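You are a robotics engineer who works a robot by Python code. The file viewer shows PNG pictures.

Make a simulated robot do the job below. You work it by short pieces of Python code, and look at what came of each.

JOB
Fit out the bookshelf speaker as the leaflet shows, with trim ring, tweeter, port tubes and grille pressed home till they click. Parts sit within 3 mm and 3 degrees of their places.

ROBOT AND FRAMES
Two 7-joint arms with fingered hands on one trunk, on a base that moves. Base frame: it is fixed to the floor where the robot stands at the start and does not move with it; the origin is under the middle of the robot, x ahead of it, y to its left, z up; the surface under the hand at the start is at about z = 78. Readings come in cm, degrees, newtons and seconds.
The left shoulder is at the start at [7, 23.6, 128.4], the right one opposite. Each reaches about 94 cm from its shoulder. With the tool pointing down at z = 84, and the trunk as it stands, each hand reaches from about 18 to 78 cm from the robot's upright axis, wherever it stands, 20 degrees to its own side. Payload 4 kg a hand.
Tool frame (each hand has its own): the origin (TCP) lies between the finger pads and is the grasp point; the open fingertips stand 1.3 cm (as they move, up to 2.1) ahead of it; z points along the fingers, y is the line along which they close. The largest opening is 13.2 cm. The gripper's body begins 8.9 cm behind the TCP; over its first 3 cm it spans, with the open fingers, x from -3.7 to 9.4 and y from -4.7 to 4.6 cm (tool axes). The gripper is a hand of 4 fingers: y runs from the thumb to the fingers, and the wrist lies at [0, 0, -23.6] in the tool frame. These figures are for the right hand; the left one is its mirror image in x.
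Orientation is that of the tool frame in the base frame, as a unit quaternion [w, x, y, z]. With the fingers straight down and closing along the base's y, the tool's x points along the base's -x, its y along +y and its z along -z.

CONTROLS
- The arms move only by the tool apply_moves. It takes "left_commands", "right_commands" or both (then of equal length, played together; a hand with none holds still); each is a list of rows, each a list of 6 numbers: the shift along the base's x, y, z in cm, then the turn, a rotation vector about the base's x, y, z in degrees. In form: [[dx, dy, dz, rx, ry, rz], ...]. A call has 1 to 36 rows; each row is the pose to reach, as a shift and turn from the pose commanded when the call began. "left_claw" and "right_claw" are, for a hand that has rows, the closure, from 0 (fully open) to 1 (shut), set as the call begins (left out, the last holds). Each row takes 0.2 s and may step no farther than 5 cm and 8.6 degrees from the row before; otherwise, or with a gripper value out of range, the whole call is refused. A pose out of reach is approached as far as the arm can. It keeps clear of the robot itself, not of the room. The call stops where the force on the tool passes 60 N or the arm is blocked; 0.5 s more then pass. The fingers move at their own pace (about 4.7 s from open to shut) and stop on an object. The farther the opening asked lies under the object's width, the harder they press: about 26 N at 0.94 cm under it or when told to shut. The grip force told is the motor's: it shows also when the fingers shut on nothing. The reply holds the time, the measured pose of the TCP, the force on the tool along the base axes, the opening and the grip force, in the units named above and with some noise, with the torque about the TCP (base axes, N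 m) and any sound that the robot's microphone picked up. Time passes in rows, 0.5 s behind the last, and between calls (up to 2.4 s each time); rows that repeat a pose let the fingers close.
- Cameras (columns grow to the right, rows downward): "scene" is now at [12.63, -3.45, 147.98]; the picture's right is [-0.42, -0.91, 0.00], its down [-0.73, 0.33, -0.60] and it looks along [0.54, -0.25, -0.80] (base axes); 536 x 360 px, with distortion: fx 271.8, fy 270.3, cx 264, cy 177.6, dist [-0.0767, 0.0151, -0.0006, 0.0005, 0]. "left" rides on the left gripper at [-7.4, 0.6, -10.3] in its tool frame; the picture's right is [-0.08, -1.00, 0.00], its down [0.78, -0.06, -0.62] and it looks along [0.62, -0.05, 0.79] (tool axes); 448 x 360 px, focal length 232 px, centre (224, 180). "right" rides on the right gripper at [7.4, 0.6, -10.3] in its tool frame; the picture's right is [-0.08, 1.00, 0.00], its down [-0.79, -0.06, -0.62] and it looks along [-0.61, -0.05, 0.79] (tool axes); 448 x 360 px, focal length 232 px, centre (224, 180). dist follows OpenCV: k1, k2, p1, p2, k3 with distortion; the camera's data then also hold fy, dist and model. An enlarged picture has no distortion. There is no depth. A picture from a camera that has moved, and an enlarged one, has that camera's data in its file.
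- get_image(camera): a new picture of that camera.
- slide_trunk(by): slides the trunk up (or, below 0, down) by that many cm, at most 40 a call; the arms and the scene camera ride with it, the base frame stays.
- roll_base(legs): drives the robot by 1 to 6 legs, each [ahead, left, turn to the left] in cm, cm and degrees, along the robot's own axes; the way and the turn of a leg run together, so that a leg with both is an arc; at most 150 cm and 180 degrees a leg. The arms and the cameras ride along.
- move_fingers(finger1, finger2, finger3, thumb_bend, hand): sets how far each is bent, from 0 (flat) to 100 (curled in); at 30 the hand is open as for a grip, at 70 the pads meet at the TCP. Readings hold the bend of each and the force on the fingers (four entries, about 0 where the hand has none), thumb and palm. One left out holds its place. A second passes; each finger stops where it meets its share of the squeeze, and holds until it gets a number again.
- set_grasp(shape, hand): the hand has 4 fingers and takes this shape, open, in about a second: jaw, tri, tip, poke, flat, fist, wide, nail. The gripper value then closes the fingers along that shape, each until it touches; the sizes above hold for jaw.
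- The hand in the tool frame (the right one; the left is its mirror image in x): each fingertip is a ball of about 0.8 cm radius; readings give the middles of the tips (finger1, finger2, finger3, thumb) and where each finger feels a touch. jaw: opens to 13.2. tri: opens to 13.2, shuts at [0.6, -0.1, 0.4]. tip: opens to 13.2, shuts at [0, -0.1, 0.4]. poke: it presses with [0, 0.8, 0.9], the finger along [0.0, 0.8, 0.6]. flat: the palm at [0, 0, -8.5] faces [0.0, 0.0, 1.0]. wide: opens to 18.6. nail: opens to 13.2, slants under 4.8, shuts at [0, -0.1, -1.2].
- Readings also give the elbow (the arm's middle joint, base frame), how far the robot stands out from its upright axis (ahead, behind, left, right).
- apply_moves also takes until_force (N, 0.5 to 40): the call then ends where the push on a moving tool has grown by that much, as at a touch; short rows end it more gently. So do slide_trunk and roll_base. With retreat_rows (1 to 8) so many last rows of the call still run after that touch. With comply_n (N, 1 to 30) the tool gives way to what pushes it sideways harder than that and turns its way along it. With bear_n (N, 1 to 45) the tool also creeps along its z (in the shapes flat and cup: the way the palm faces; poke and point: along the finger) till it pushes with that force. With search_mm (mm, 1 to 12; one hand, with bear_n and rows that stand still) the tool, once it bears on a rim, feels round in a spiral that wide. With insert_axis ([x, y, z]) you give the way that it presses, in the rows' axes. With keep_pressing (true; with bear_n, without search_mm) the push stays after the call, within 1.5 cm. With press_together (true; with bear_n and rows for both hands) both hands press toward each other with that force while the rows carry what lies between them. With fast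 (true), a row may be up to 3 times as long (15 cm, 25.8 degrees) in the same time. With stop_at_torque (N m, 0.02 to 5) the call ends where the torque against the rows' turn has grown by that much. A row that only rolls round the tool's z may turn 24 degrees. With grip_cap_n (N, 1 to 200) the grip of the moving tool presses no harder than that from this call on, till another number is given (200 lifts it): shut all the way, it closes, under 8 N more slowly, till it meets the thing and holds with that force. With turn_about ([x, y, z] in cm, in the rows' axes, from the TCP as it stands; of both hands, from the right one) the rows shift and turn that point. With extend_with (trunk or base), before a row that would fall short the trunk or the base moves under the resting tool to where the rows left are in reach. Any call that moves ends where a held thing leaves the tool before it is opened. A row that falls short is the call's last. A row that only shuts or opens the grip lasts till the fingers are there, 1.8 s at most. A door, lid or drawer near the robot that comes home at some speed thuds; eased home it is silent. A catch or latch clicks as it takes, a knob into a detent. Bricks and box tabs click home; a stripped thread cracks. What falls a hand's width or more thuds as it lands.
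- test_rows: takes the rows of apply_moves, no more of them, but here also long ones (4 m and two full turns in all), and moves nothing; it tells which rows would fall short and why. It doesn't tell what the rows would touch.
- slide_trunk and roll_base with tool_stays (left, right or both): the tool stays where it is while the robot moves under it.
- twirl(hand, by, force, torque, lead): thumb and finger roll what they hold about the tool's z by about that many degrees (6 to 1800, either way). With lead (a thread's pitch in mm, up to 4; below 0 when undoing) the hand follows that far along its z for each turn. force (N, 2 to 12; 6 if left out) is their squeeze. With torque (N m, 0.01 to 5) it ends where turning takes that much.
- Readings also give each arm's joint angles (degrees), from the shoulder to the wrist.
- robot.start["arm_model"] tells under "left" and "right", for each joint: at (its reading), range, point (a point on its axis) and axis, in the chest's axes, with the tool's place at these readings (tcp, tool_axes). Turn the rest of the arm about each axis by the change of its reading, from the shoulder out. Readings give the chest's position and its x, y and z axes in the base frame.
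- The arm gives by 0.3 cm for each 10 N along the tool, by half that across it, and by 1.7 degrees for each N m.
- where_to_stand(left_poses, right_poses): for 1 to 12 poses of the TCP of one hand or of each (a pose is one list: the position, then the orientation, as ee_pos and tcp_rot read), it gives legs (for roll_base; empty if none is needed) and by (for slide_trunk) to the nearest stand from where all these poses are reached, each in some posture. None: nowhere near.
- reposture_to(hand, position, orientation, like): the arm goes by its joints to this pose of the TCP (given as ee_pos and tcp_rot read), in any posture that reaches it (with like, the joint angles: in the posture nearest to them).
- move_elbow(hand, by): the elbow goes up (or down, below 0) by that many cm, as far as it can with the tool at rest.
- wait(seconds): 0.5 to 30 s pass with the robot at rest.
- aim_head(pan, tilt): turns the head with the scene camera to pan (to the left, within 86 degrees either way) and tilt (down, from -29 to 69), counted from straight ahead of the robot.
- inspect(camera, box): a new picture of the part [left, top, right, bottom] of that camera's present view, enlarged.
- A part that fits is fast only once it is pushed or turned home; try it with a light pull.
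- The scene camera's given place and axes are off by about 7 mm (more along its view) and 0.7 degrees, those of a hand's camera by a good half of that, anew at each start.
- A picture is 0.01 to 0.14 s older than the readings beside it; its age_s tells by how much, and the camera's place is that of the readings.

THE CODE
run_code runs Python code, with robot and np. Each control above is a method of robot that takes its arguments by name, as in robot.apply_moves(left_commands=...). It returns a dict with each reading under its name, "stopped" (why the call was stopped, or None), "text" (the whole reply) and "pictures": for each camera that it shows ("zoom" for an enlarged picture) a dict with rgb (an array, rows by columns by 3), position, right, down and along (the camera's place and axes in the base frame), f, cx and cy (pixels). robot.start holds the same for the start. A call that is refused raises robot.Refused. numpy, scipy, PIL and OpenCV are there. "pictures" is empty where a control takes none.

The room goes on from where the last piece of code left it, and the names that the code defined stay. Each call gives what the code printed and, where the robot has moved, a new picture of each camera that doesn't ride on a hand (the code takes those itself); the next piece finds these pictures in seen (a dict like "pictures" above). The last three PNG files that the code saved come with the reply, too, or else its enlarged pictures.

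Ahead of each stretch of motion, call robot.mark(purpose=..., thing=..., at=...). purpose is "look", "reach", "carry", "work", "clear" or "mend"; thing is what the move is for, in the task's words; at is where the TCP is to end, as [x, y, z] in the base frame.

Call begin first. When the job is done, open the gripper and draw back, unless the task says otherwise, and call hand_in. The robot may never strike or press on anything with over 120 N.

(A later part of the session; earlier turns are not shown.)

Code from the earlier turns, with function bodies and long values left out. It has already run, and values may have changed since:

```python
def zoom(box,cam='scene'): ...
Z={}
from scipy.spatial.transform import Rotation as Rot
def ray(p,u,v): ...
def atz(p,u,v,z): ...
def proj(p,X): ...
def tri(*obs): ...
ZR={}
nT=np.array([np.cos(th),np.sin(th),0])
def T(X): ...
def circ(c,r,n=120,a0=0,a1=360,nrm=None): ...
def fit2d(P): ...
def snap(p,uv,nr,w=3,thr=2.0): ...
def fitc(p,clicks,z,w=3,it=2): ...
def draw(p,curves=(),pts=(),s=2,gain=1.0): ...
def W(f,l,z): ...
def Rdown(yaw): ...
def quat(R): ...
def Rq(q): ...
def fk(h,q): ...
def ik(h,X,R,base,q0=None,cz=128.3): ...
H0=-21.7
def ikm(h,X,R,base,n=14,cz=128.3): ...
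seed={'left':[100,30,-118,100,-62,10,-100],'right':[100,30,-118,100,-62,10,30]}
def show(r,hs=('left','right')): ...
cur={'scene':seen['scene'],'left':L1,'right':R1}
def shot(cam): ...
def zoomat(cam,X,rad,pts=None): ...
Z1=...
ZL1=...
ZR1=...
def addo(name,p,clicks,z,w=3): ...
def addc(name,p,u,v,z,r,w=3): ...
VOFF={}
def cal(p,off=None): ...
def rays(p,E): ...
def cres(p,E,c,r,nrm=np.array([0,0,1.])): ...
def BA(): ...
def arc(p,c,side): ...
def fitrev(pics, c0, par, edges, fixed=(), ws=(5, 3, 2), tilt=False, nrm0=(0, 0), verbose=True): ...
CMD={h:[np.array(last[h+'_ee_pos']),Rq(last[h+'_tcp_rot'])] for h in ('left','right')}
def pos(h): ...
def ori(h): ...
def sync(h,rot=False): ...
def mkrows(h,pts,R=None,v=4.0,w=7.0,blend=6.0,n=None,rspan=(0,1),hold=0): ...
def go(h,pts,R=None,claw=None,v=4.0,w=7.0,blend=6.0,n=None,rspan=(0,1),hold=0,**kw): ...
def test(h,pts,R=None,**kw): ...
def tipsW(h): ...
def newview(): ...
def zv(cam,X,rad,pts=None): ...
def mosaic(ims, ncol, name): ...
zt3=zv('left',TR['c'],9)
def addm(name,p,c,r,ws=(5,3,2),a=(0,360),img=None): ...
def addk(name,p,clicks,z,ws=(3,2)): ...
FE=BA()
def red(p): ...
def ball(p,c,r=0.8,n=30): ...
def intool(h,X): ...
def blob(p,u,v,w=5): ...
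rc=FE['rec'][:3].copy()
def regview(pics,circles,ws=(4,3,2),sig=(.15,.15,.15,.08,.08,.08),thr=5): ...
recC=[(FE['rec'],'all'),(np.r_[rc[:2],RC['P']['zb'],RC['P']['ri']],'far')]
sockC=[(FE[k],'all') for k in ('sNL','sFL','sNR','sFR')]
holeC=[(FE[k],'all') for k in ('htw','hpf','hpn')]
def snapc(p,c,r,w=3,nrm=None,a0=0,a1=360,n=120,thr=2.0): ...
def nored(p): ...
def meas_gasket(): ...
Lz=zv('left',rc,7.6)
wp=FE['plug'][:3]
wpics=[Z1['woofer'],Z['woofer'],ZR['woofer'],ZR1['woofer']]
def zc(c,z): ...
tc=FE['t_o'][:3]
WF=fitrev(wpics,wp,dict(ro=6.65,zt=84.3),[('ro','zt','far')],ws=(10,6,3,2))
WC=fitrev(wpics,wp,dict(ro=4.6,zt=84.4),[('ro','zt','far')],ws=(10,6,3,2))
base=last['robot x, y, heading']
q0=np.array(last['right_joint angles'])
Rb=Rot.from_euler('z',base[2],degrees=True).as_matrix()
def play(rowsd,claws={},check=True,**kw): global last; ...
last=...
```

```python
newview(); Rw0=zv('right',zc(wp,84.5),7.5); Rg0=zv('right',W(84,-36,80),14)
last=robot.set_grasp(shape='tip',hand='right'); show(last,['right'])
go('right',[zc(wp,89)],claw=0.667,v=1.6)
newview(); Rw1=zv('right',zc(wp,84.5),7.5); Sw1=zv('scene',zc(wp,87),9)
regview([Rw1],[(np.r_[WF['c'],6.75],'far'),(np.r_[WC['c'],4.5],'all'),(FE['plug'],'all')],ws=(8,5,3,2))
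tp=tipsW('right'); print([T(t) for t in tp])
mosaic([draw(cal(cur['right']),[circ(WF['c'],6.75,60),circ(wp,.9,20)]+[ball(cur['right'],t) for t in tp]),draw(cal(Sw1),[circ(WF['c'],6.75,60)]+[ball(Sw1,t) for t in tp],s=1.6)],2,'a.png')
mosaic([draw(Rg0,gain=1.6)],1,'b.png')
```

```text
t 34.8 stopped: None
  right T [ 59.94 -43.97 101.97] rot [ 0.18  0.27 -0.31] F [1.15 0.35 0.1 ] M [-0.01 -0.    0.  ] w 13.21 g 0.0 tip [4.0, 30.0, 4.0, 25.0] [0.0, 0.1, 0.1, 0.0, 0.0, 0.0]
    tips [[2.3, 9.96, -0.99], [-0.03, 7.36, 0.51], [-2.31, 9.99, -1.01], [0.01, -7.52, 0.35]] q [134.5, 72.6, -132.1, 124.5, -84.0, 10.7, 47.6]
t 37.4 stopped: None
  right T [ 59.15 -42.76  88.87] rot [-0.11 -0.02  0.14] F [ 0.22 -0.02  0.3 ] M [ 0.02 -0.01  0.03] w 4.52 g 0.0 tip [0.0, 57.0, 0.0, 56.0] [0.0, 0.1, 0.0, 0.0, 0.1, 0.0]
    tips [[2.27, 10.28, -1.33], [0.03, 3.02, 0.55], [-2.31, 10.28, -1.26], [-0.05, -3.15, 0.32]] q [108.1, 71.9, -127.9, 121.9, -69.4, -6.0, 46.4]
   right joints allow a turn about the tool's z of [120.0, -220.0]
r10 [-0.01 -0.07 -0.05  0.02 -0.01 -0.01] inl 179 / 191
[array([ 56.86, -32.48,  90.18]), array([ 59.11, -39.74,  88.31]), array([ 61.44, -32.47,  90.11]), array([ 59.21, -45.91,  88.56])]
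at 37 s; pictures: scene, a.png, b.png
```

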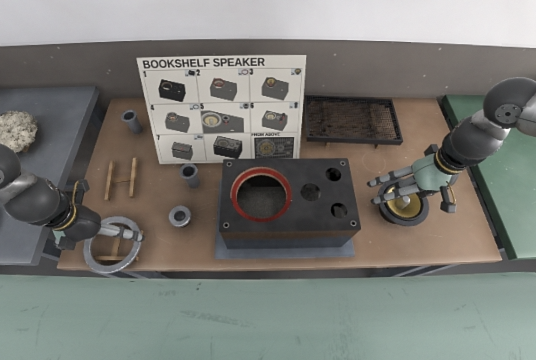

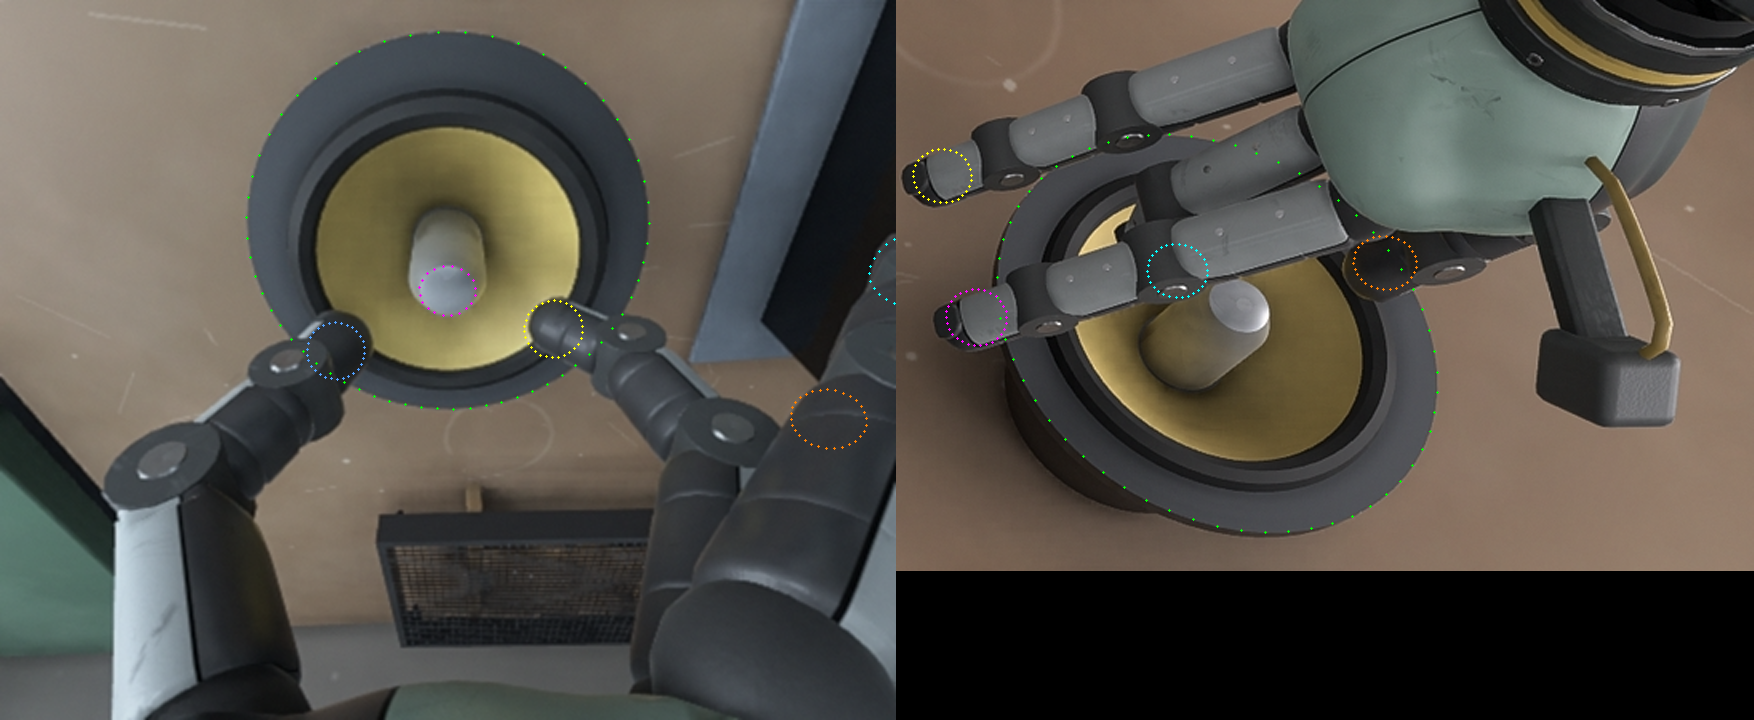

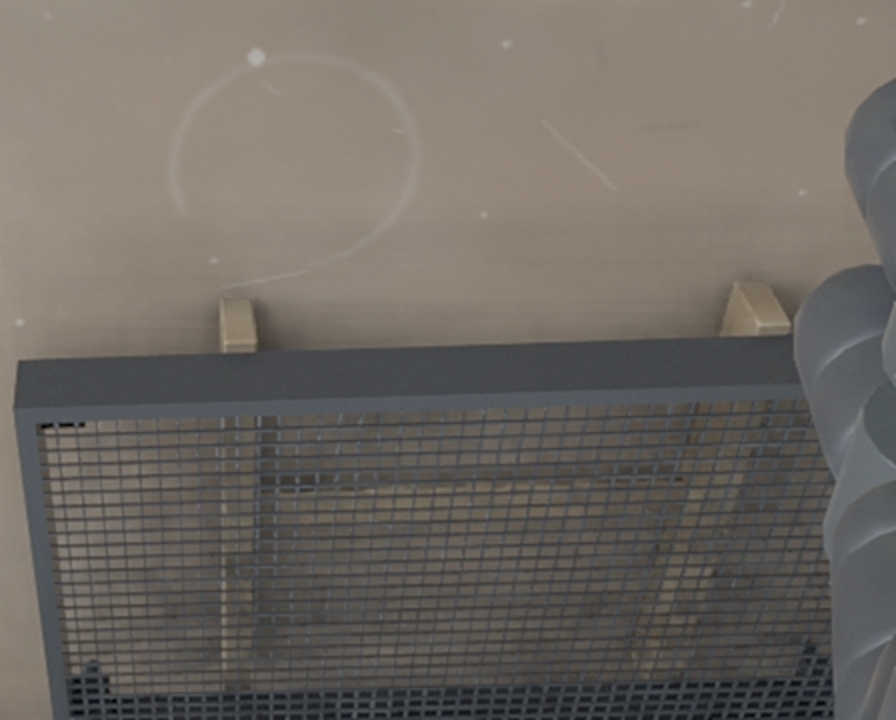

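```python
def tcpv(h):
    p=cur[h]; A=np.array([p['right'],p['down'],p['along']]).T
    return p['position']+A@VOFF.get(p['view'],np.zeros(6))[:3]-ori(h)@np.array([7.4 if h=='right' else -7.4,.6,-10.3])
print(T(tcpv('right')),T(CMD['right'][0]))
CMD['right'][0]=(tcpv('right')*2+CMD['right'][0]+pos('right'))/4
r=go('right',[zc(wp,84.8)],claw=0.73,v=1.0,until_force=3)
if not r['stopped']:
    r=play({'right':[[0]*6]*2},{'right':1.0},grip_cap_n=22)
newview(); tp=tipsW('right'); print([T(t) for t in tp])
mosaic([draw(cal(cur['right']),[circ(WF['c'],6.75,60),circ(wp,.9,20)]),draw(cal(zv('scene',zc(wp,85),9)),[circ(WF['c'],6.75,60)],s=1.6)],2,'a.png')
```

```text
[ 59.   -42.68  88.89] [ 59.   -42.71  89.  ]
t 39.8 stopped: None
  right T [ 58.97 -42.58  85.  ] rot [-0.11 -0.02  0.14] F [-0.33  0.3   0.9 ] M [-0.06 -0.   -0.01] w 3.56 g 0.0 tip [0.0, 59.0, 0.0, 59.0] [0.0, 0.0, 0.0, 0.0, 1.3, 0.0]
    tips [[2.27, 10.28, -1.33], [0.02, 2.62, 0.46], [-2.31, 10.28, -1.26], [0.05, -2.69, 0.28]] q [96.0, 71.3, -121.7, 118.4, -65.8, -10.4, 43.8]
   right_touch [None, None, None, [0.57, -3.02, 1.37]]
   right joints allow a turn about the tool's z of [130.0, -220.0]
t 41.7 stopped: None
  right T [ 58.96 -42.68  84.9 ] rot [0.11 0.02 0.27] F [ 0.85 -1.6  -0.1 ] M [0.02 0.01 0.06] w 2.11 g 22.4 tip [15.0, 65.0, 15.0, 63.0] [0.0, 19.4, 0.0, 0.0, 20.6, 0.0]
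    tips [[2.32, 8.83, -0.04], [0.04, 1.66, 0.48], [-2.27, 8.91, -0.13], [-0.01, -1.99, 0.27]] q [96.0, 71.3, -121.8, 118.3, -65.7, -10.4, 43.5]
   left_mean force [0.13, -0.09, -0.13]
   right_mean force [-0.26, -0.63, 0.19]
   right_touch [None, [-0.06, 1.24, 0.52], None, [0.14, -1.38, 0.3]]
   right joints allow a turn about the tool's z of [130.0, -220.0]
[array([ 56.6 , -33.87,  84.96]), array([ 58.91, -41.02,  84.42]), array([ 61.19, -33.76,  85.05]), array([ 58.98, -44.67,  84.63])]
at 42 s; pictures: scene, a.png
```

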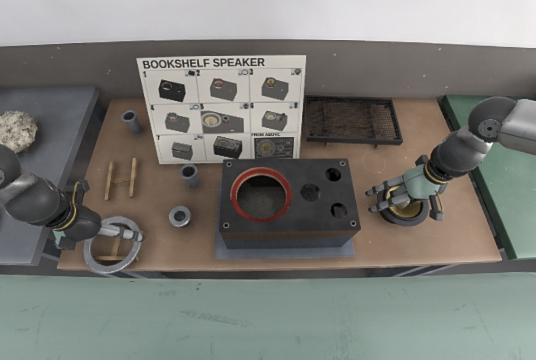

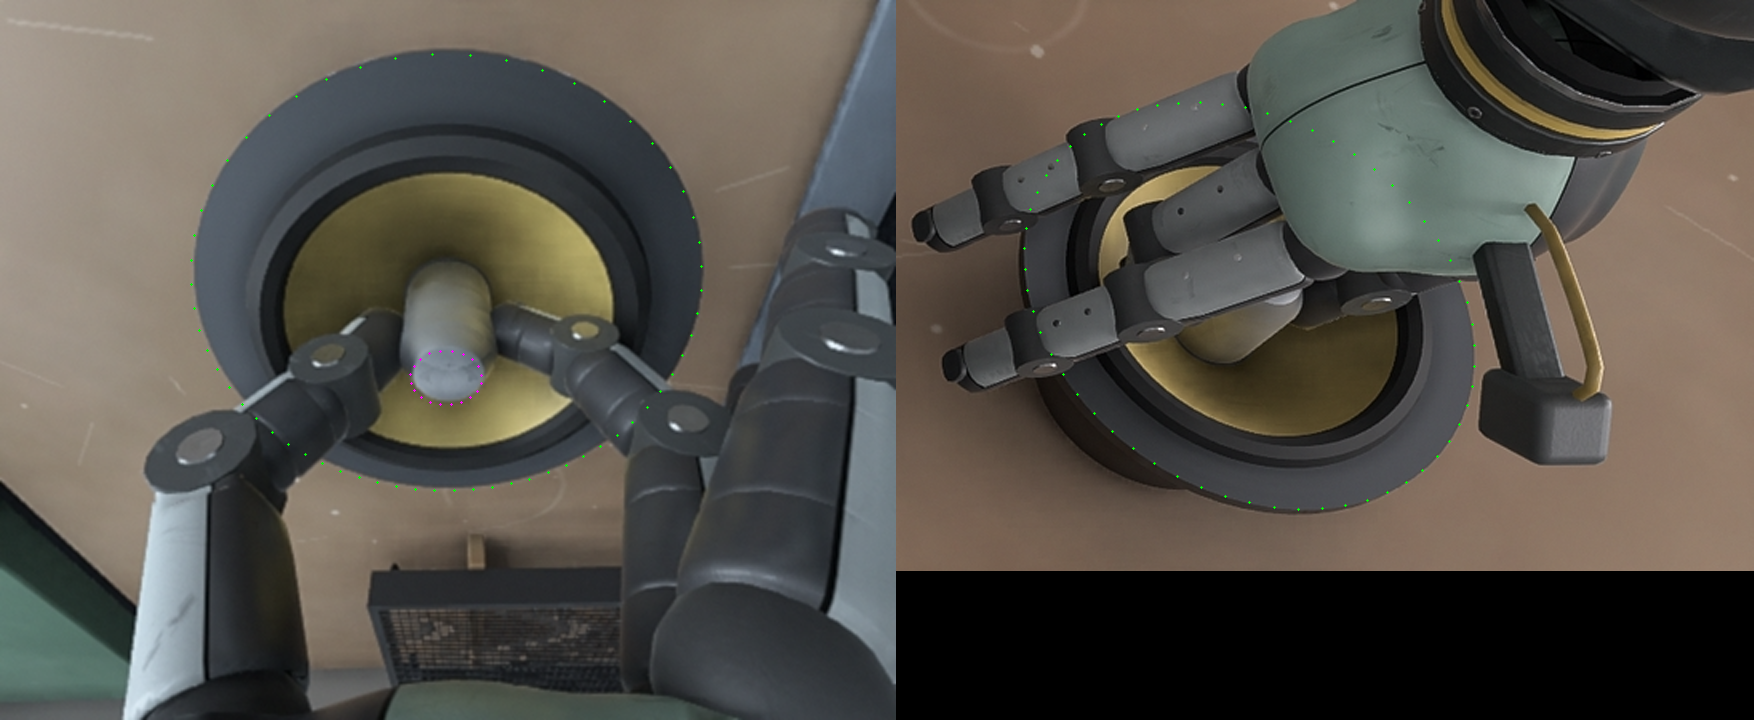

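```python
last=robot.move_fingers(finger1=0,finger3=0,hand='right'); show(last,['right'])
```

```text
t 42.6 stopped: None
  right T [ 58.96 -42.68  84.9 ] rot [0.11 0.02 0.27] F [-0.02 -1.3   0.3 ] M [0.02 0.01 0.07] w 10.65 g 19.6 fingers [4.0, 65.0, 4.0, 63.0] [0.0, 19.3, 0.0, 0.1, 20.6, 0.1]
    tips [[2.26, 9.84, -0.94], [0.04, 1.66, 0.48], [-2.26, 9.84, -0.88], [-0.01, -1.99, 0.27]] q [96.0, 71.3, -121.8, 118.4, -65.7, -10.4, 43.5]
   left_mean force [0.35, 0.44, -0.11]
   right_mean force [-0.49, -1.19, 0.03]
   right_touch [None, [-0.06, 1.23, 0.51], None, [0.12, -1.41, 0.28]]
at 43 s; pictures: scene
```

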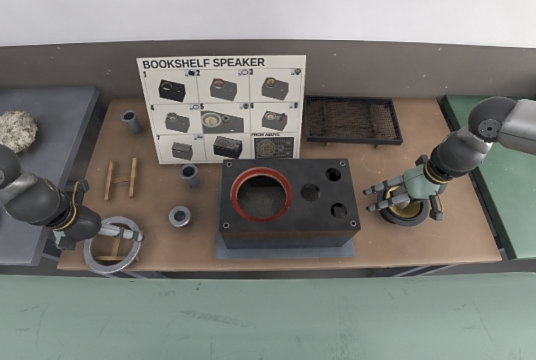

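```python
robot.mark(purpose='carry',thing='woofer',at=list(zc(rc,93.1)))
go('right',[CMD['right'][0]+[0,0,2.5]],v=1.2)
newview()
wE=[('ro','zt','all'),('ri','zt','all')]
def meas_w():
    c0=pos('right')+ori('right')@[0,-.05,.43]; Rz=zv('right',c0,7.4)
    A=fitrev([Rz],c0,dict(ro=6.75,ri=4.5,zt=c0[2]),wE,fixed=('ro','ri'),ws=(10,6,3,2),tilt=True); print('in tool',ori('right').T@(A['c']-tcpv('right'))); return A
A=meas_w(); mosaic(A['ims'],1,'a.png')
```

```text
t 44.1 stopped: None
  right T [ 58.96 -42.73  87.41] rot [0.11 0.02 0.27] F [ 0.13  0.48 -7.4 ] M [ 0.01  0.01 -0.04] w 10.62 g 18.5 fingers [4.0, 65.0, 4.0, 63.0] [0.0, 19.0, 0.1, 0.0, 18.7, 0.0]
    tips [[2.26, 9.84, -0.94], [0.04, 1.66, 0.48], [-2.26, 9.84, -0.88], [-0.01, -1.99, 0.27]] q [98.8, 73.0, -119.7, 120.6, -70.0, -8.5, 44.8]
   right_touch [None, [-0.08, 1.15, 0.42], None, [0.12, -1.39, 0.29]]
   right joints allow a turn about the tool's z of [120.0, -220.0]
T [ 58.86 -42.84  86.97] tilt [0.18 0.78] {'ro': 6.75, 'ri': 4.5, 'zt': 86.97} inl 105 / 114
in tool [-0.06 -0.04  0.42]
at 44 s; pictures: scene, a.png
```

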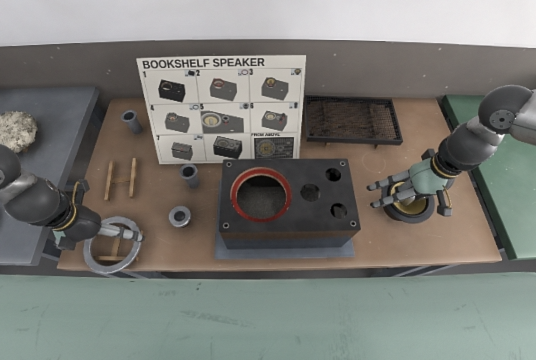

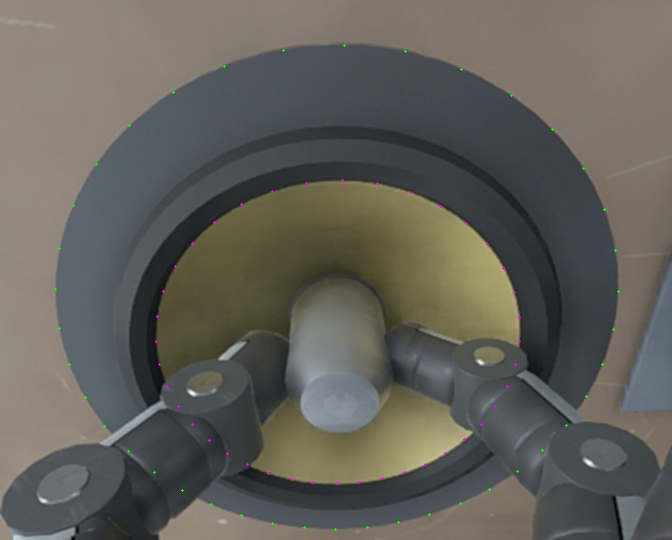

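```python
off=CMD['right'][0]-A['c']; off[2]=0
Rw=Rot.from_rotvec(nT*np.radians(0.7)).as_matrix()@CMD['right'][1]
go('right',[W(61.5,-42,102.8),zc(rc,102.8)+off,zc(rc,97.0)+off],Rw,v=3.0,blend=7)
newview()
def meas_w2():
    Rz=zv('right',rc,9.5); Sz=zv('scene',zc(rc,94),10); Sr=zv('scene',FE['htw'][:3],9)
    ex=[zv('right',FE[k][:3],3) for k in ('sFL','htw')]
    regview([Sz,Sr],sockC+holeC); regview([Rz]+ex,sockC[:2]+holeC[:1],ws=(10,6,3,2))
    A=meas_w()
    B=fitrev([Rz,Sz],A['c'],dict(ro=6.75,ri=4.5,zt=A['c'][2]),[('ro','zt','all',[0]),('ri','zt','all',[0]),('ro','zt','near',[1]),('ri','zt','near',[1])],fixed=('ro','ri'),ws=(4,3,2),tilt=True,nrm0=A['n'][:2])
    print('offset',T(A['c']-rc),T(B['c']-rc)); mosaic([draw(cal(p),[circ(rc,6.81,90),circ(B['c'],6.75,90,nrm=B['n']),circ(B['c'],4.5,60,nrm=B['n'])]+[circ(c[:3],c[3],20) for c,_ in sockC+holeC],s=1.7,gain=1.4) for p in (Rz,Sz)],2,'a.png'); return A,B
A,B=meas_w2()
```

```text
t 49.4 stopped: None
  right T [57.93 -5.42 97.09] rot [0.54 0.22 0.14] F [-0.09 -0.04 -8.5 ] M [ 0.04 -0.01 -0.03] w 10.62 g 18.7 fingers [4.0, 65.0, 4.0, 63.0] [0.1, 19.1, 0.0, 0.0, 18.7, 0.0]
    tips [[2.26, 9.84, -0.94], [0.04, 1.66, 0.48], [-2.26, 9.84, -0.88], [-0.01, -1.99, 0.27]] q [110.3, 10.3, -110.2, 120.7, -65.3, 8.9, 108.4]
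   right_touch [None, [-0.17, 1.15, 0.49], None, [0.09, -1.34, 0.23]]
   right joints allow a turn about the tool's z of [60.0, -290.0]
s13 [-0.01 -0.03 -0.03 -0.    0.01 -0.  ] inl 229 / 245
r13 [ 0.1   0.05 -0.32  0.01  0.04 -0.  ] inl 59 / 82
T [57.8  -5.25 96.99] tilt [0.02 0.93] {'ro': 6.75, 'ri': 4.5, 'zt': 96.99} inl 99 / 110
in tool [-0.06  0.02  0.4 ]
T [57.92 -5.4  96.91] tilt [ 0.03 -0.29] {'ro': 6.75, 'ri': 4.5, 'zt': 96.91} inl 147 / 196
offset [0.03 0.35 3.78] [0.14 0.2  3.7 ]
at 49 s; pictures: scene, a.png
```

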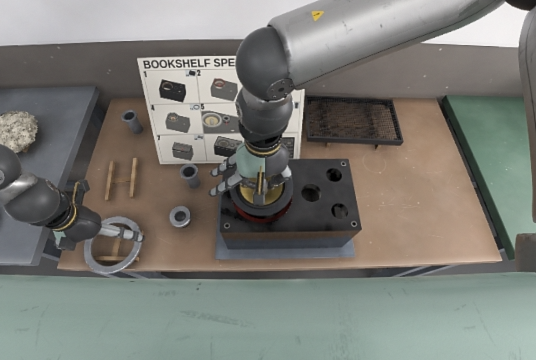

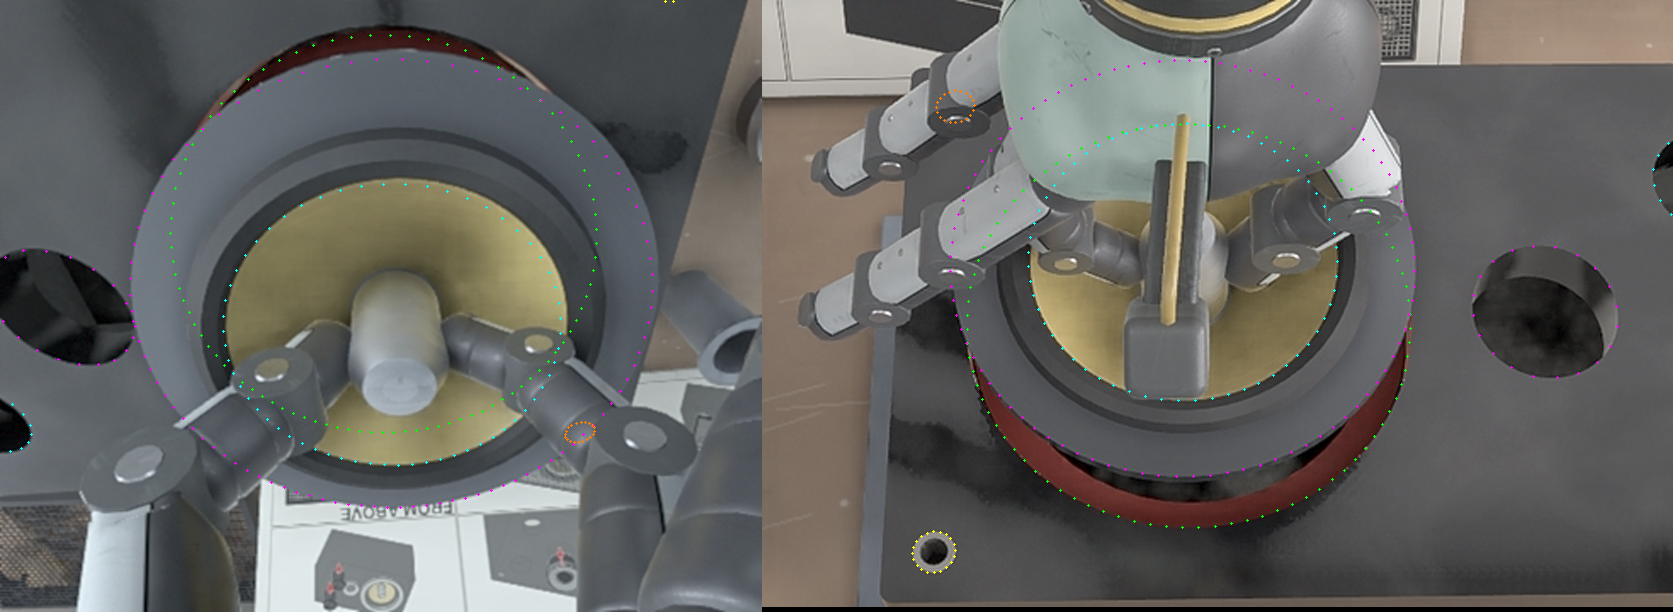

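```python
def meas_w2(useRec=True):
    Rz=zv('right',rc,9.5); Sz=zv('scene',zc(rc,94),10); Sr=zv('scene',FE['htw'][:3],9)
    ex=[zv('right',W(60,-20,93.2),7)]; VOFF.pop(Rz['view'],0); VOFF.pop(Sz['view'],0)
    regview([Sz,Sr],sockC+holeC); regview([Rz]+ex,sockC[3:]+holeC[:2]+([(FE['rec'],(180+H0-35,180+H0+35))] if useRec else []),ws=(6,4,3,2))
    A=meas_w()
    B=fitrev([Rz,Sz],A['c'],dict(ro=6.75,ri=4.5,zt=A['c'][2]),[('ro','zt','all',[0]),('ri','zt','all',[0]),('ro','zt','near',[1]),('ri','zt','near',[1])],fixed=('ro','ri'),ws=(4,3,2),tilt=True,nrm0=A['n'][:2])
    print('offset',T(A['c']-rc),T(B['c']-rc)); mosaic([draw(cal(p),[circ(rc,6.81,90),circ(B['c'],6.75,90,nrm=B['n']),circ(B['c'],4.5,60,nrm=B['n'])]+[circ(c[:3],c[3],20) for c,_ in sockC+holeC],s=1.7,gain=1.4) for p in (Rz,Sz)],2,'a.png'); return A,B
A,B=meas_w2()
```

```text
s13 [-0.01 -0.03 -0.03 -0.01  0.01 -0.01] inl 230 / 245
r13 [-0.04  0.05 -0.01 -0.03 -0.1   0.07] inl 198 / 243
T [57.98 -5.43 96.74] tilt [0.   0.98] {'ro': 6.75, 'ri': 4.5, 'zt': 96.74} inl 99 / 112
in tool [-0.07 -0.01  0.39]
T [57.98 -5.43 96.74] tilt [-0.04  1.04] {'ro': 6.75, 'ri': 4.5, 'zt': 96.74} inl 194 / 223
offset [0.21 0.17 3.53] [0.21 0.18 3.54]
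at 49 s; pictures: a.png
```

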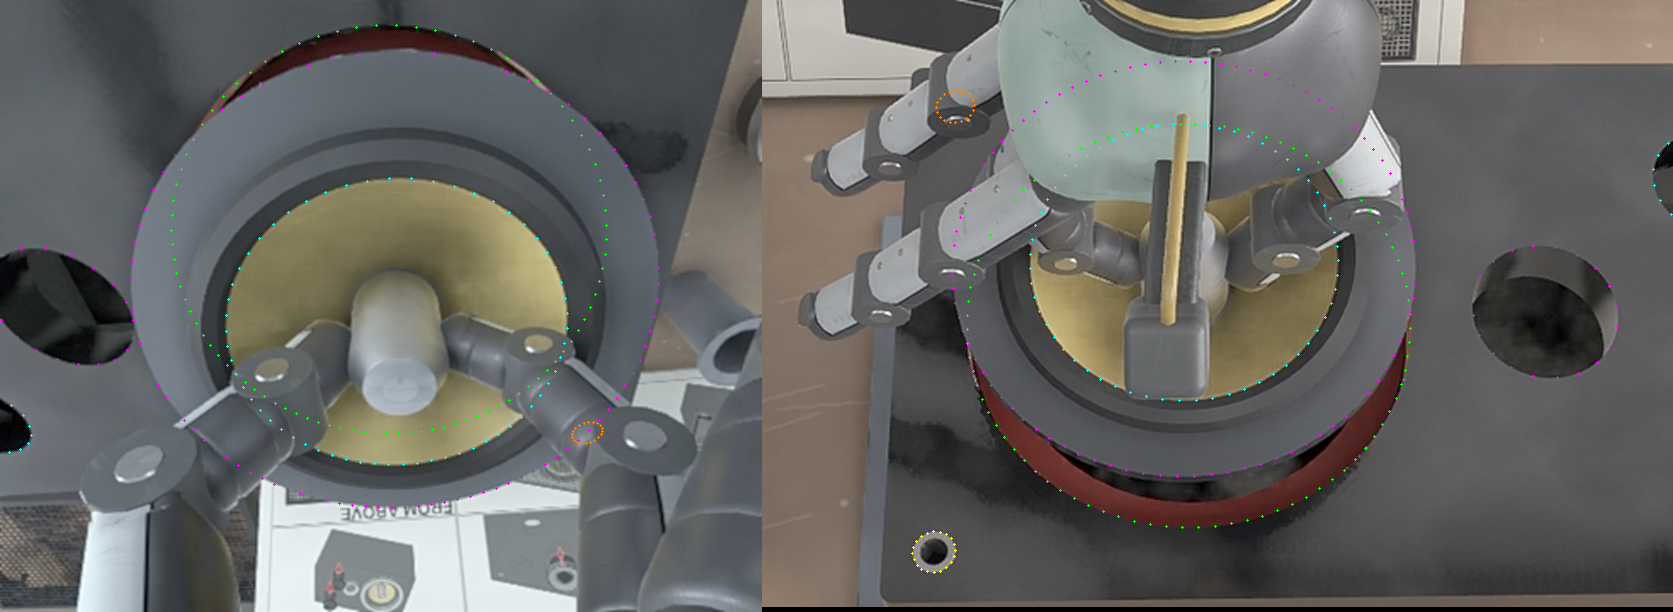

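```python
Rw=Rot.from_rotvec(nT*np.radians(0.8)).as_matrix()@CMD['right'][1]
go('right',[CMD['right'][0]+W(-.21,-.18,-2.55)],Rw,v=1.2)
newview(); A,B=meas_w2()
```

```text
t 50.8 stopped: None
  right T [57.6  -5.78 94.44] rot [ 1.42 -0.08  0.14] F [-0.37  0.39 -9.1 ] M [-0.02 -0.01 -0.01] w 10.62 g 19.0 fingers [4.0, 65.0, 4.0, 63.0] [0.0, 19.0, 0.0, 0.0, 18.9, 0.0]
    tips [[2.26, 9.84, -0.94], [0.04, 1.66, 0.48], [-2.26, 9.84, -0.88], [-0.01, -1.99, 0.27]] q [107.3, 10.5, -112.5, 121.2, -63.6, 4.2, 108.0]
   right_touch [None, [0.02, 1.22, 0.56], None, [0.13, -1.31, 0.32]]
   right joints allow a turn about the tool's z of [60.0, -290.0]
s14 [-0.   -0.02 -0.01 -0.01  0.   -0.01] inl 247 / 259
r14 [-0.05  0.04 -0.08 -0.02 -0.1   0.08] inl 151 / 201
T [57.64 -5.73 94.07] tilt [-0.54  0.17] {'ro': 6.75, 'ri': 4.5, 'zt': 94.07} inl 108 / 115
in tool [-0.07 -0.03  0.39]
T [57.62 -5.73 94.07] tilt [-0.81  0.18] {'ro': 6.75, 'ri': 4.5, 'zt': 94.07} inl 199 / 222
offset [-0.13 -0.13  0.87] [-0.15 -0.13  0.86]
at 51 s; pictures: scene, a.png
```

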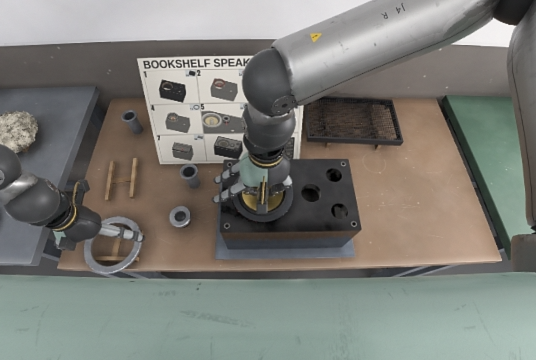

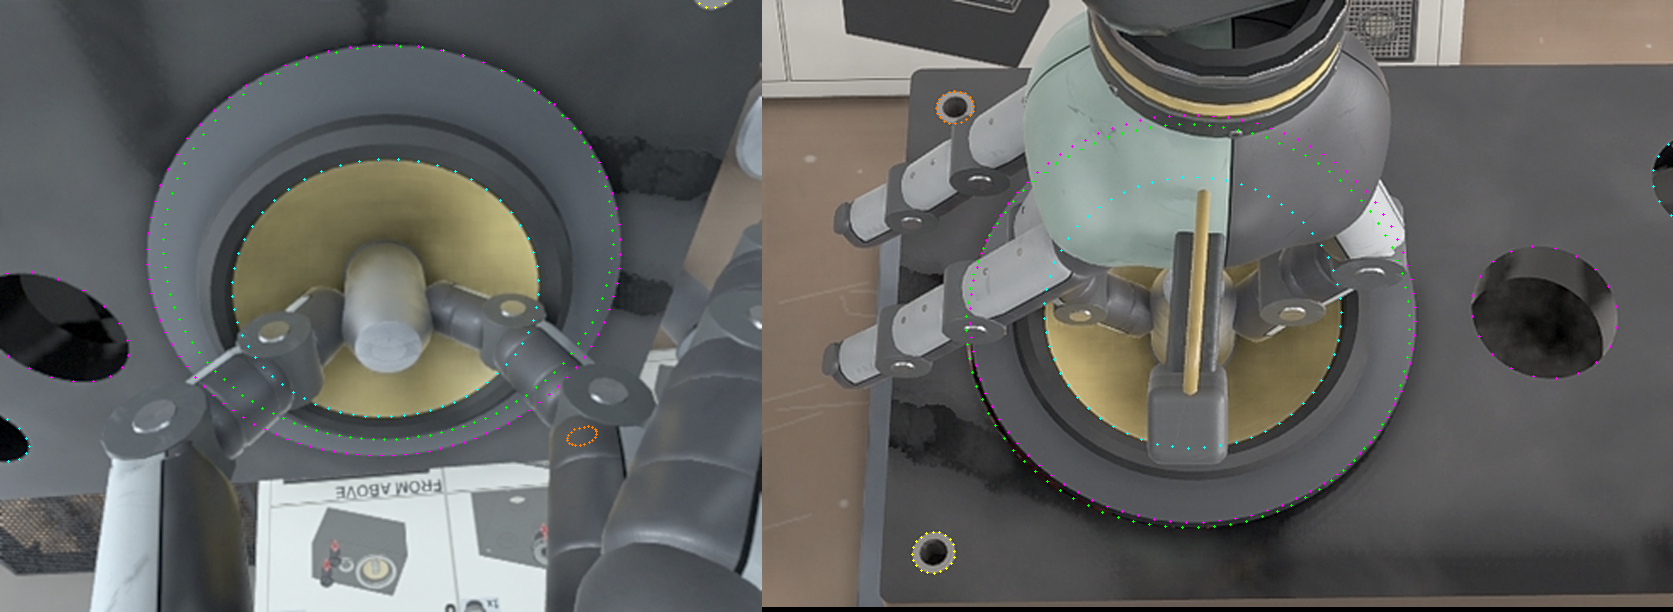

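```python
go('right',[CMD['right'][0]+W(.12,.11,-.15)],n=1)
newview(); A,B=meas_w2(False)
e=(B['c']-rc); e[2]=0
if np.linalg.norm(e)<0.07:
    rows=[list(-0.5*e+[0,0,-z])+[0,0,0] for z in np.arange(.15,1.81,.15)]
    r=play({'right':rows},until_force=6.0)
    newview(); A,B=meas_w2(False)
```

```text
t 51.5 stopped: None
  right T [57.76 -5.5  94.33] rot [ 1.42 -0.08  0.14] F [-0.31  1.06 -8.  ] M [ 0.    0.   -0.01] w 10.62 g 19.1 fingers [4.0, 65.0, 4.0, 63.0] [0.1, 19.0, 0.0, 0.0, 18.8, 0.1]
    tips [[2.26, 9.84, -0.94], [0.04, 1.66, 0.48], [-2.26, 9.84, -0.88], [-0.01, -1.99, 0.27]] q [107.1, 10.3, -112.7, 120.6, -63.6, 4.2, 107.6]
   right_touch [None, [-0.11, 1.24, 0.46], None, [0.02, -1.28, 0.25]]
   right joints allow a turn about the tool's z of [70.0, -290.0]
s15 [-0.   -0.03 -0.03 -0.01  0.   -0.  ] inl 240 / 254
r15 [-0.06  0.11 -0.14  0.   -0.01  0.01] inl 84 / 98
T [57.79 -5.58 93.97] tilt [-0.05  0.17] {'ro': 6.75, 'ri': 4.5, 'zt': 93.97} inl 107 / 114
in tool [-0.07  0.01  0.4 ]
T [57.81 -5.6  94.  ] tilt [ 0.31 -0.02] {'ro': 6.75, 'ri': 4.5, 'zt': 94.0} inl 179 / 212
offset [0.01 0.03 0.77] [0.04 0.01 0.79]
t 54.4 stopped: stopped in row 12 (right hand): the force on the tool changed by as much as was asked; the commanded pose now lies on the row's line, as far along as the tool got
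  right T [57.8  -5.62 93.02] rot [ 1.44 -0.19  0.14] F [-0.26  0.65 -5.9 ] M [-0.03 -0.    0.  ] w 10.63 g 18.8 fingers [4.0, 65.0, 4.0, 63.0] [0.0, 19.0, 0.0, 0.0, 19.4, 0.0]
    tips [[2.31, 9.93, -0.89], [0.04, 1.66, 0.48], [-2.24, 9.91, -0.89], [-0.01, -1.99, 0.27]] q [106.0, 9.9, -113.9, 120.0, -62.8, 2.7, 107.2]
   right_touch [None, [-0.09, 1.21, 0.42], None, [0.08, -1.18, 0.39]]
   right joints allow a turn about the tool's z of [70.0, -290.0]
   stopped in row 12 (right hand) the force on the tool changed by as much as was asked; the commanded pose now lies on the row's line, as far along as the tool got
s16 [-0.01 -0.03 -0.03 -0.01  0.01 -0.01] inl 249 / 259
r16 [-0.12 -0.08 -0.11  0.01 -0.02  0.02] inl 74 / 82
T [57.78 -5.58 92.71] tilt [-0.07  0.01] {'ro': 6.75, 'ri': 4.5, 'zt': 92.71} inl 94 / 105
in tool [-0.07  0.    0.4 ]
T [57.79 -5.6  92.75] tilt [ 0.45 -0.15] {'ro': 6.75, 'ri': 4.5, 'zt': 92.75} inl 140 / 207
offset [ 0.01  0.03 -0.49] [ 0.02  0.   -0.45]
at 54 s; pictures: scene, a.png
```

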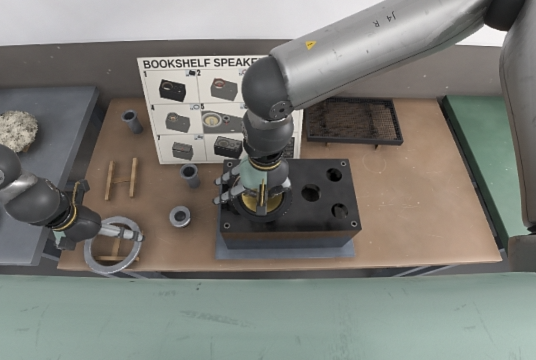

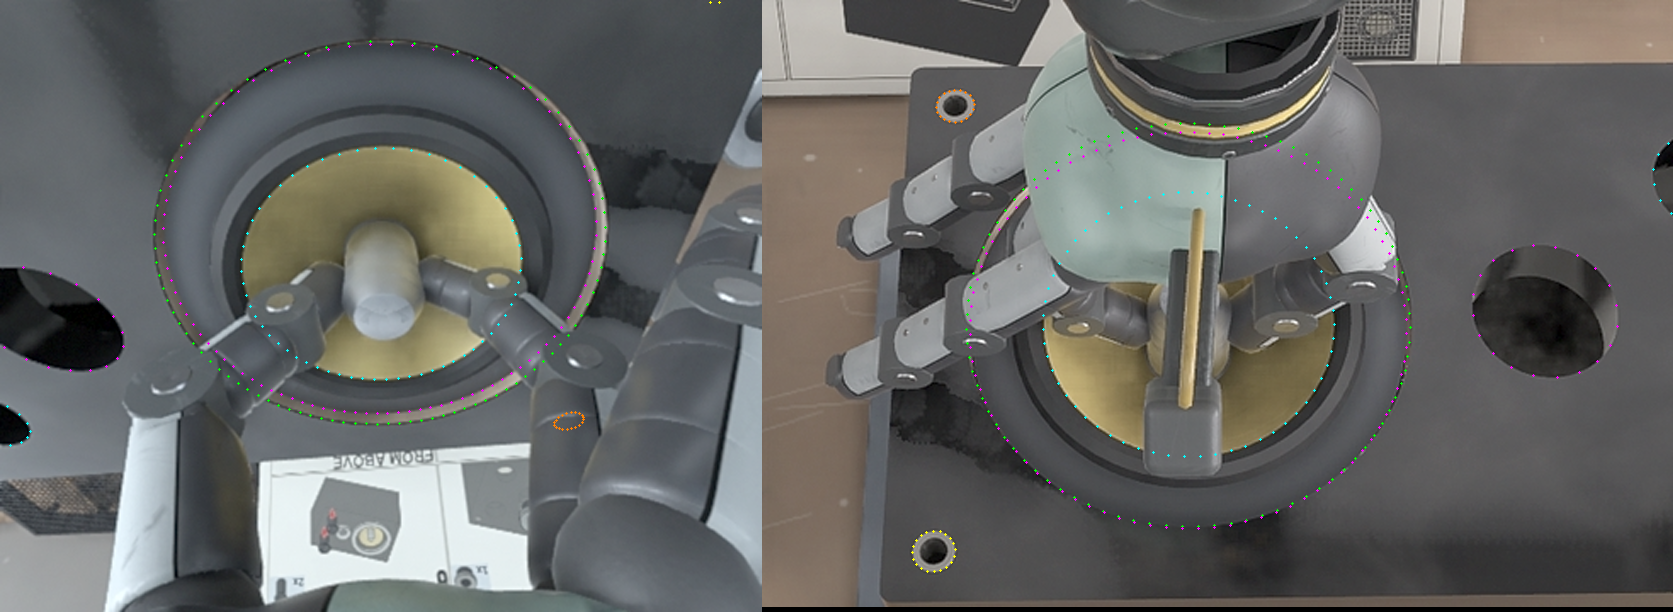

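```python
go('right',[CMD['right'][0]+[0,0,-.12]],n=1)
robot.mark(purpose='clear',thing='woofer',at=list(W(65,-44,100)))
last=robot.move_fingers(finger2=60,thumb_bend=59,hand='right'); show(last,['right'])
assert max(last['right_finger forces'])<5
go('right',[CMD['right'][0]+[0,0,7],W(65,-44,100)],Rdown(H0+90),blend=4,rspan=(.12,1))
newview()
Sz=zv('scene',rc,9.5); regview([Sz],sockC+holeC+recC[:1])
A=fitrev([Sz],rc,dict(ro=6.75,ri=4.5,zt=92.73),[('ro','zt','far'),('ri','zt','all')],fixed=('ro','ri'),tilt=True)
Lz=zv('left',tc,8.5); regview([Lz],[(FE['t_o'],'all')]); print(T(tcpv('left')),T(CMD['left'][0]),T(pos('left')))
mosaic([draw(cal(Sz),s=1.6),draw(cal(Lz),[circ(tc,FE['t_o'][3],60)],s=1.6)],2,'a.png')
```

```text
t 54.7 stopped: None
  right T [57.8  -5.62 93.  ] rot [ 1.44 -0.19  0.14] F [ 0.5  -0.45 -3.9 ] M [0.   0.02 0.  ] w 10.63 g 19.0 fingers [4.0, 65.0, 4.0, 63.0] [0.1, 19.2, 0.1, 0.1, 19.6, 0.1]
    tips [[2.31, 9.93, -0.89], [0.04, 1.66, 0.48], [-2.24, 9.91, -0.89], [-0.01, -1.99, 0.27]] q [105.9, 9.9, -113.9, 120.0, -62.8, 2.7, 107.2]
   right_touch [None, [-0.08, 1.18, 0.55], None, [0.01, -1.27, 0.27]]
   right joints allow a turn about the tool's z of [70.0, -290.0]
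t 56.0 stopped: None
  right T [57.84 -5.63 93.1 ] rot [ 1.32 -0.21  0.14] F [ 0.13 -0.06  2.8 ] M [-0.04 -0.04 -0.02] w 11.33 g 1.8 fingers [0.0, 60.0, 0.0, 65.0] [0.1, 0.0, 0.1, 0.0, 4.5, 0.1]
    tips [[2.34, 10.4, -1.35], [0.0, 2.33, 0.45], [-2.3, 10.42, -1.35], [-0.03, -2.07, 0.58]] q [105.9, 9.8, -113.9, 119.8, -62.9, 2.7, 107.1]
   left_mean force [-0.16, -0.27, -0.08]
   right_mean force [0.15, 0.69, 1.44]
   right_touch [None, None, None, [-0.08, -2.03, 1.22]]
t 60.7 stopped: None
  right T [ 65.01 -43.86 100.02] rot [-0.2  -0.3  89.84] F [1.06 0.85 0.1 ] M [0.   0.   0.03] w 11.94 g 0.0 fingers [0.0, 60.0, 0.0, 58.0] [0.0, 0.0, 0.0, 0.1, 0.0, 0.0]
    tips [[2.34, 10.4, -1.35], [-0.02, 2.44, 0.41], [-2.3, 10.42, -1.35], [0.07, -2.83, 0.3]] q [131.9, 63.5, -138.2, 115.4, -73.8, 11.5, -44.4]
   right joints allow a turn about the tool's z of [210.0, -120.0]
s17 [-0.01 -0.   -0.07  0.02  0.    0.  ] inl 163 / 194
T [57.82 -5.62 92.7 ] tilt [-0.02  0.02] {'ro': 6.75, 'ri': 4.5, 'zt': 92.7} inl 124 / 127
l17 [ 0.03  0.1  -0.15 -0.01  0.    0.  ] inl 96 / 113
[49.61 32.16 85.11] [49.71 32.32 85.  ] [49.69 32.28 85.13]
at 61 s; pictures: scene, a.png
```

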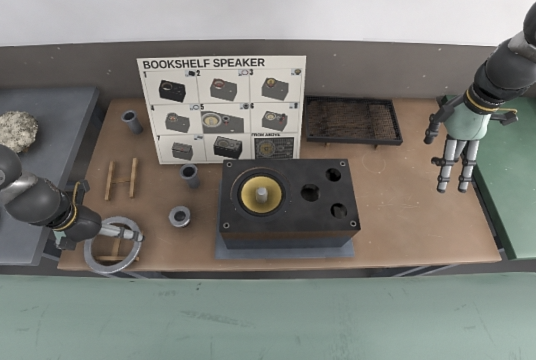

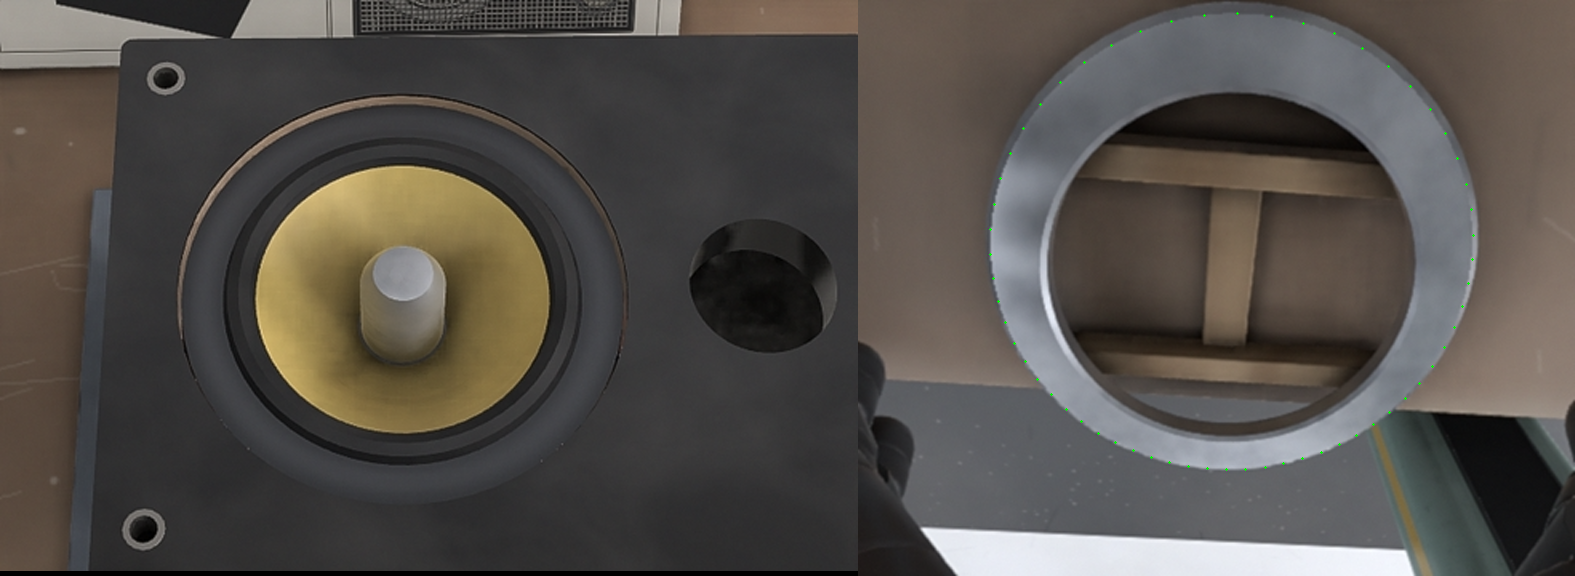

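```python
CMD['left'][0]=(tcpv('left')*2+CMD['left'][0]+pos('left'))/4
robot.mark(purpose='reach',thing='trim ring',at=list(zc(tc,80.68)))
go('left',[zc(tc,80.68)],v=2)
r=play({'left':[[0]*6]*2},{'left':1.0},grip_cap_n=11)
newview(); tp=tipsW('left'); print([T(t) for t in tp])
Lz=zv('left',tc,8.5)
TI=fitrev([Z1['trim'],ZL1['trim'],zt3],tc,dict(ro=7.185,ri=5.8,zt=tc[2]),[('ro','zt','all'),('ri','zt','all')],fixed=('zt',),ws=(3,2))
A=fitrev([Lz],tc,dict(ro=7.185,ri=TI['P']['ri'],zt=tc[2]),wE,fixed=('ro','ri'),tilt=True)
mosaic([draw(cal(cur['left']),[circ(A['c'],7.185,90,nrm=A['n'])]),draw(cal(zv('scene',tc,10)),[circ(tc,7.185,60)],s=1.6)],2,'a.png')
```

```text
t 62.1 stopped: None
  left T [49.75 32.5  80.61] rot [-0.09 -0.13  0.02] F [ 0.48 -0.13  0.8 ] M [ 0.   -0.01 -0.02] w 16.39 g 0.2 wide [14.0, 14.0, 14.0, 2.0] [0.0, 0.1, 0.1, 0.0, 0.2, 0.0]
    tips [[-2.28, 9.08, -0.48], [-0.07, 9.08, -0.57], [2.35, 9.14, -0.62], [0.05, -9.24, -0.68]] q [87.0, 81.6, -125.1, 128.2, -58.5, -22.7, -139.4]
   left joints allow a turn about the tool's z of [30.0, -310.0]
t 64.0 stopped: None
  left T [49.79 32.39 80.81] rot [-0.09 -0.13  0.02] F [ 0.61 -0.19  1.6 ] M [-0.01  0.04  0.02] w 13.95 g 11.2 wide [29.0, 25.0, 28.0, 24.0] [3.9, 4.0, 3.1, 0.0, 10.7, 0.0]
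    tips [[-2.34, 7.57, 0.48], [-0.01, 7.89, 0.17], [2.33, 7.62, 0.38], [0.03, -8.26, -0.03]] q [87.1, 81.8, -125.0, 128.3, -58.7, -22.6, -139.4]
   left_mean force [0.04, 0.1, 0.94]
   left_touch [[-2.1, 6.8, -0.07], [0.12, 7.31, 0.06], [2.07, 7.03, 0.03], [0.16, -7.52, -0.01]]
   right_mean force [0.01, -0.18, 0.1]
   left joints allow a turn about the tool's z of [30.0, -310.0]
[array([52.13, 39.96, 80.32]), array([49.8 , 40.28, 80.63]), array([47.46, 40.  , 80.41]), array([49.77, 24.13, 80.85])]
T [49.72 32.32 80.76] tilt [ 0. -0.] {'ro': 7.18, 'ri': 5.77, 'zt': 80.76} inl 249 / 288
T [49.76 32.29 80.62] tilt [-0.58 -0.  ] {'ro': 7.18, 'ri': 5.77, 'zt': 80.62} inl 92 / 107
at 64 s; pictures: scene, a.png
```

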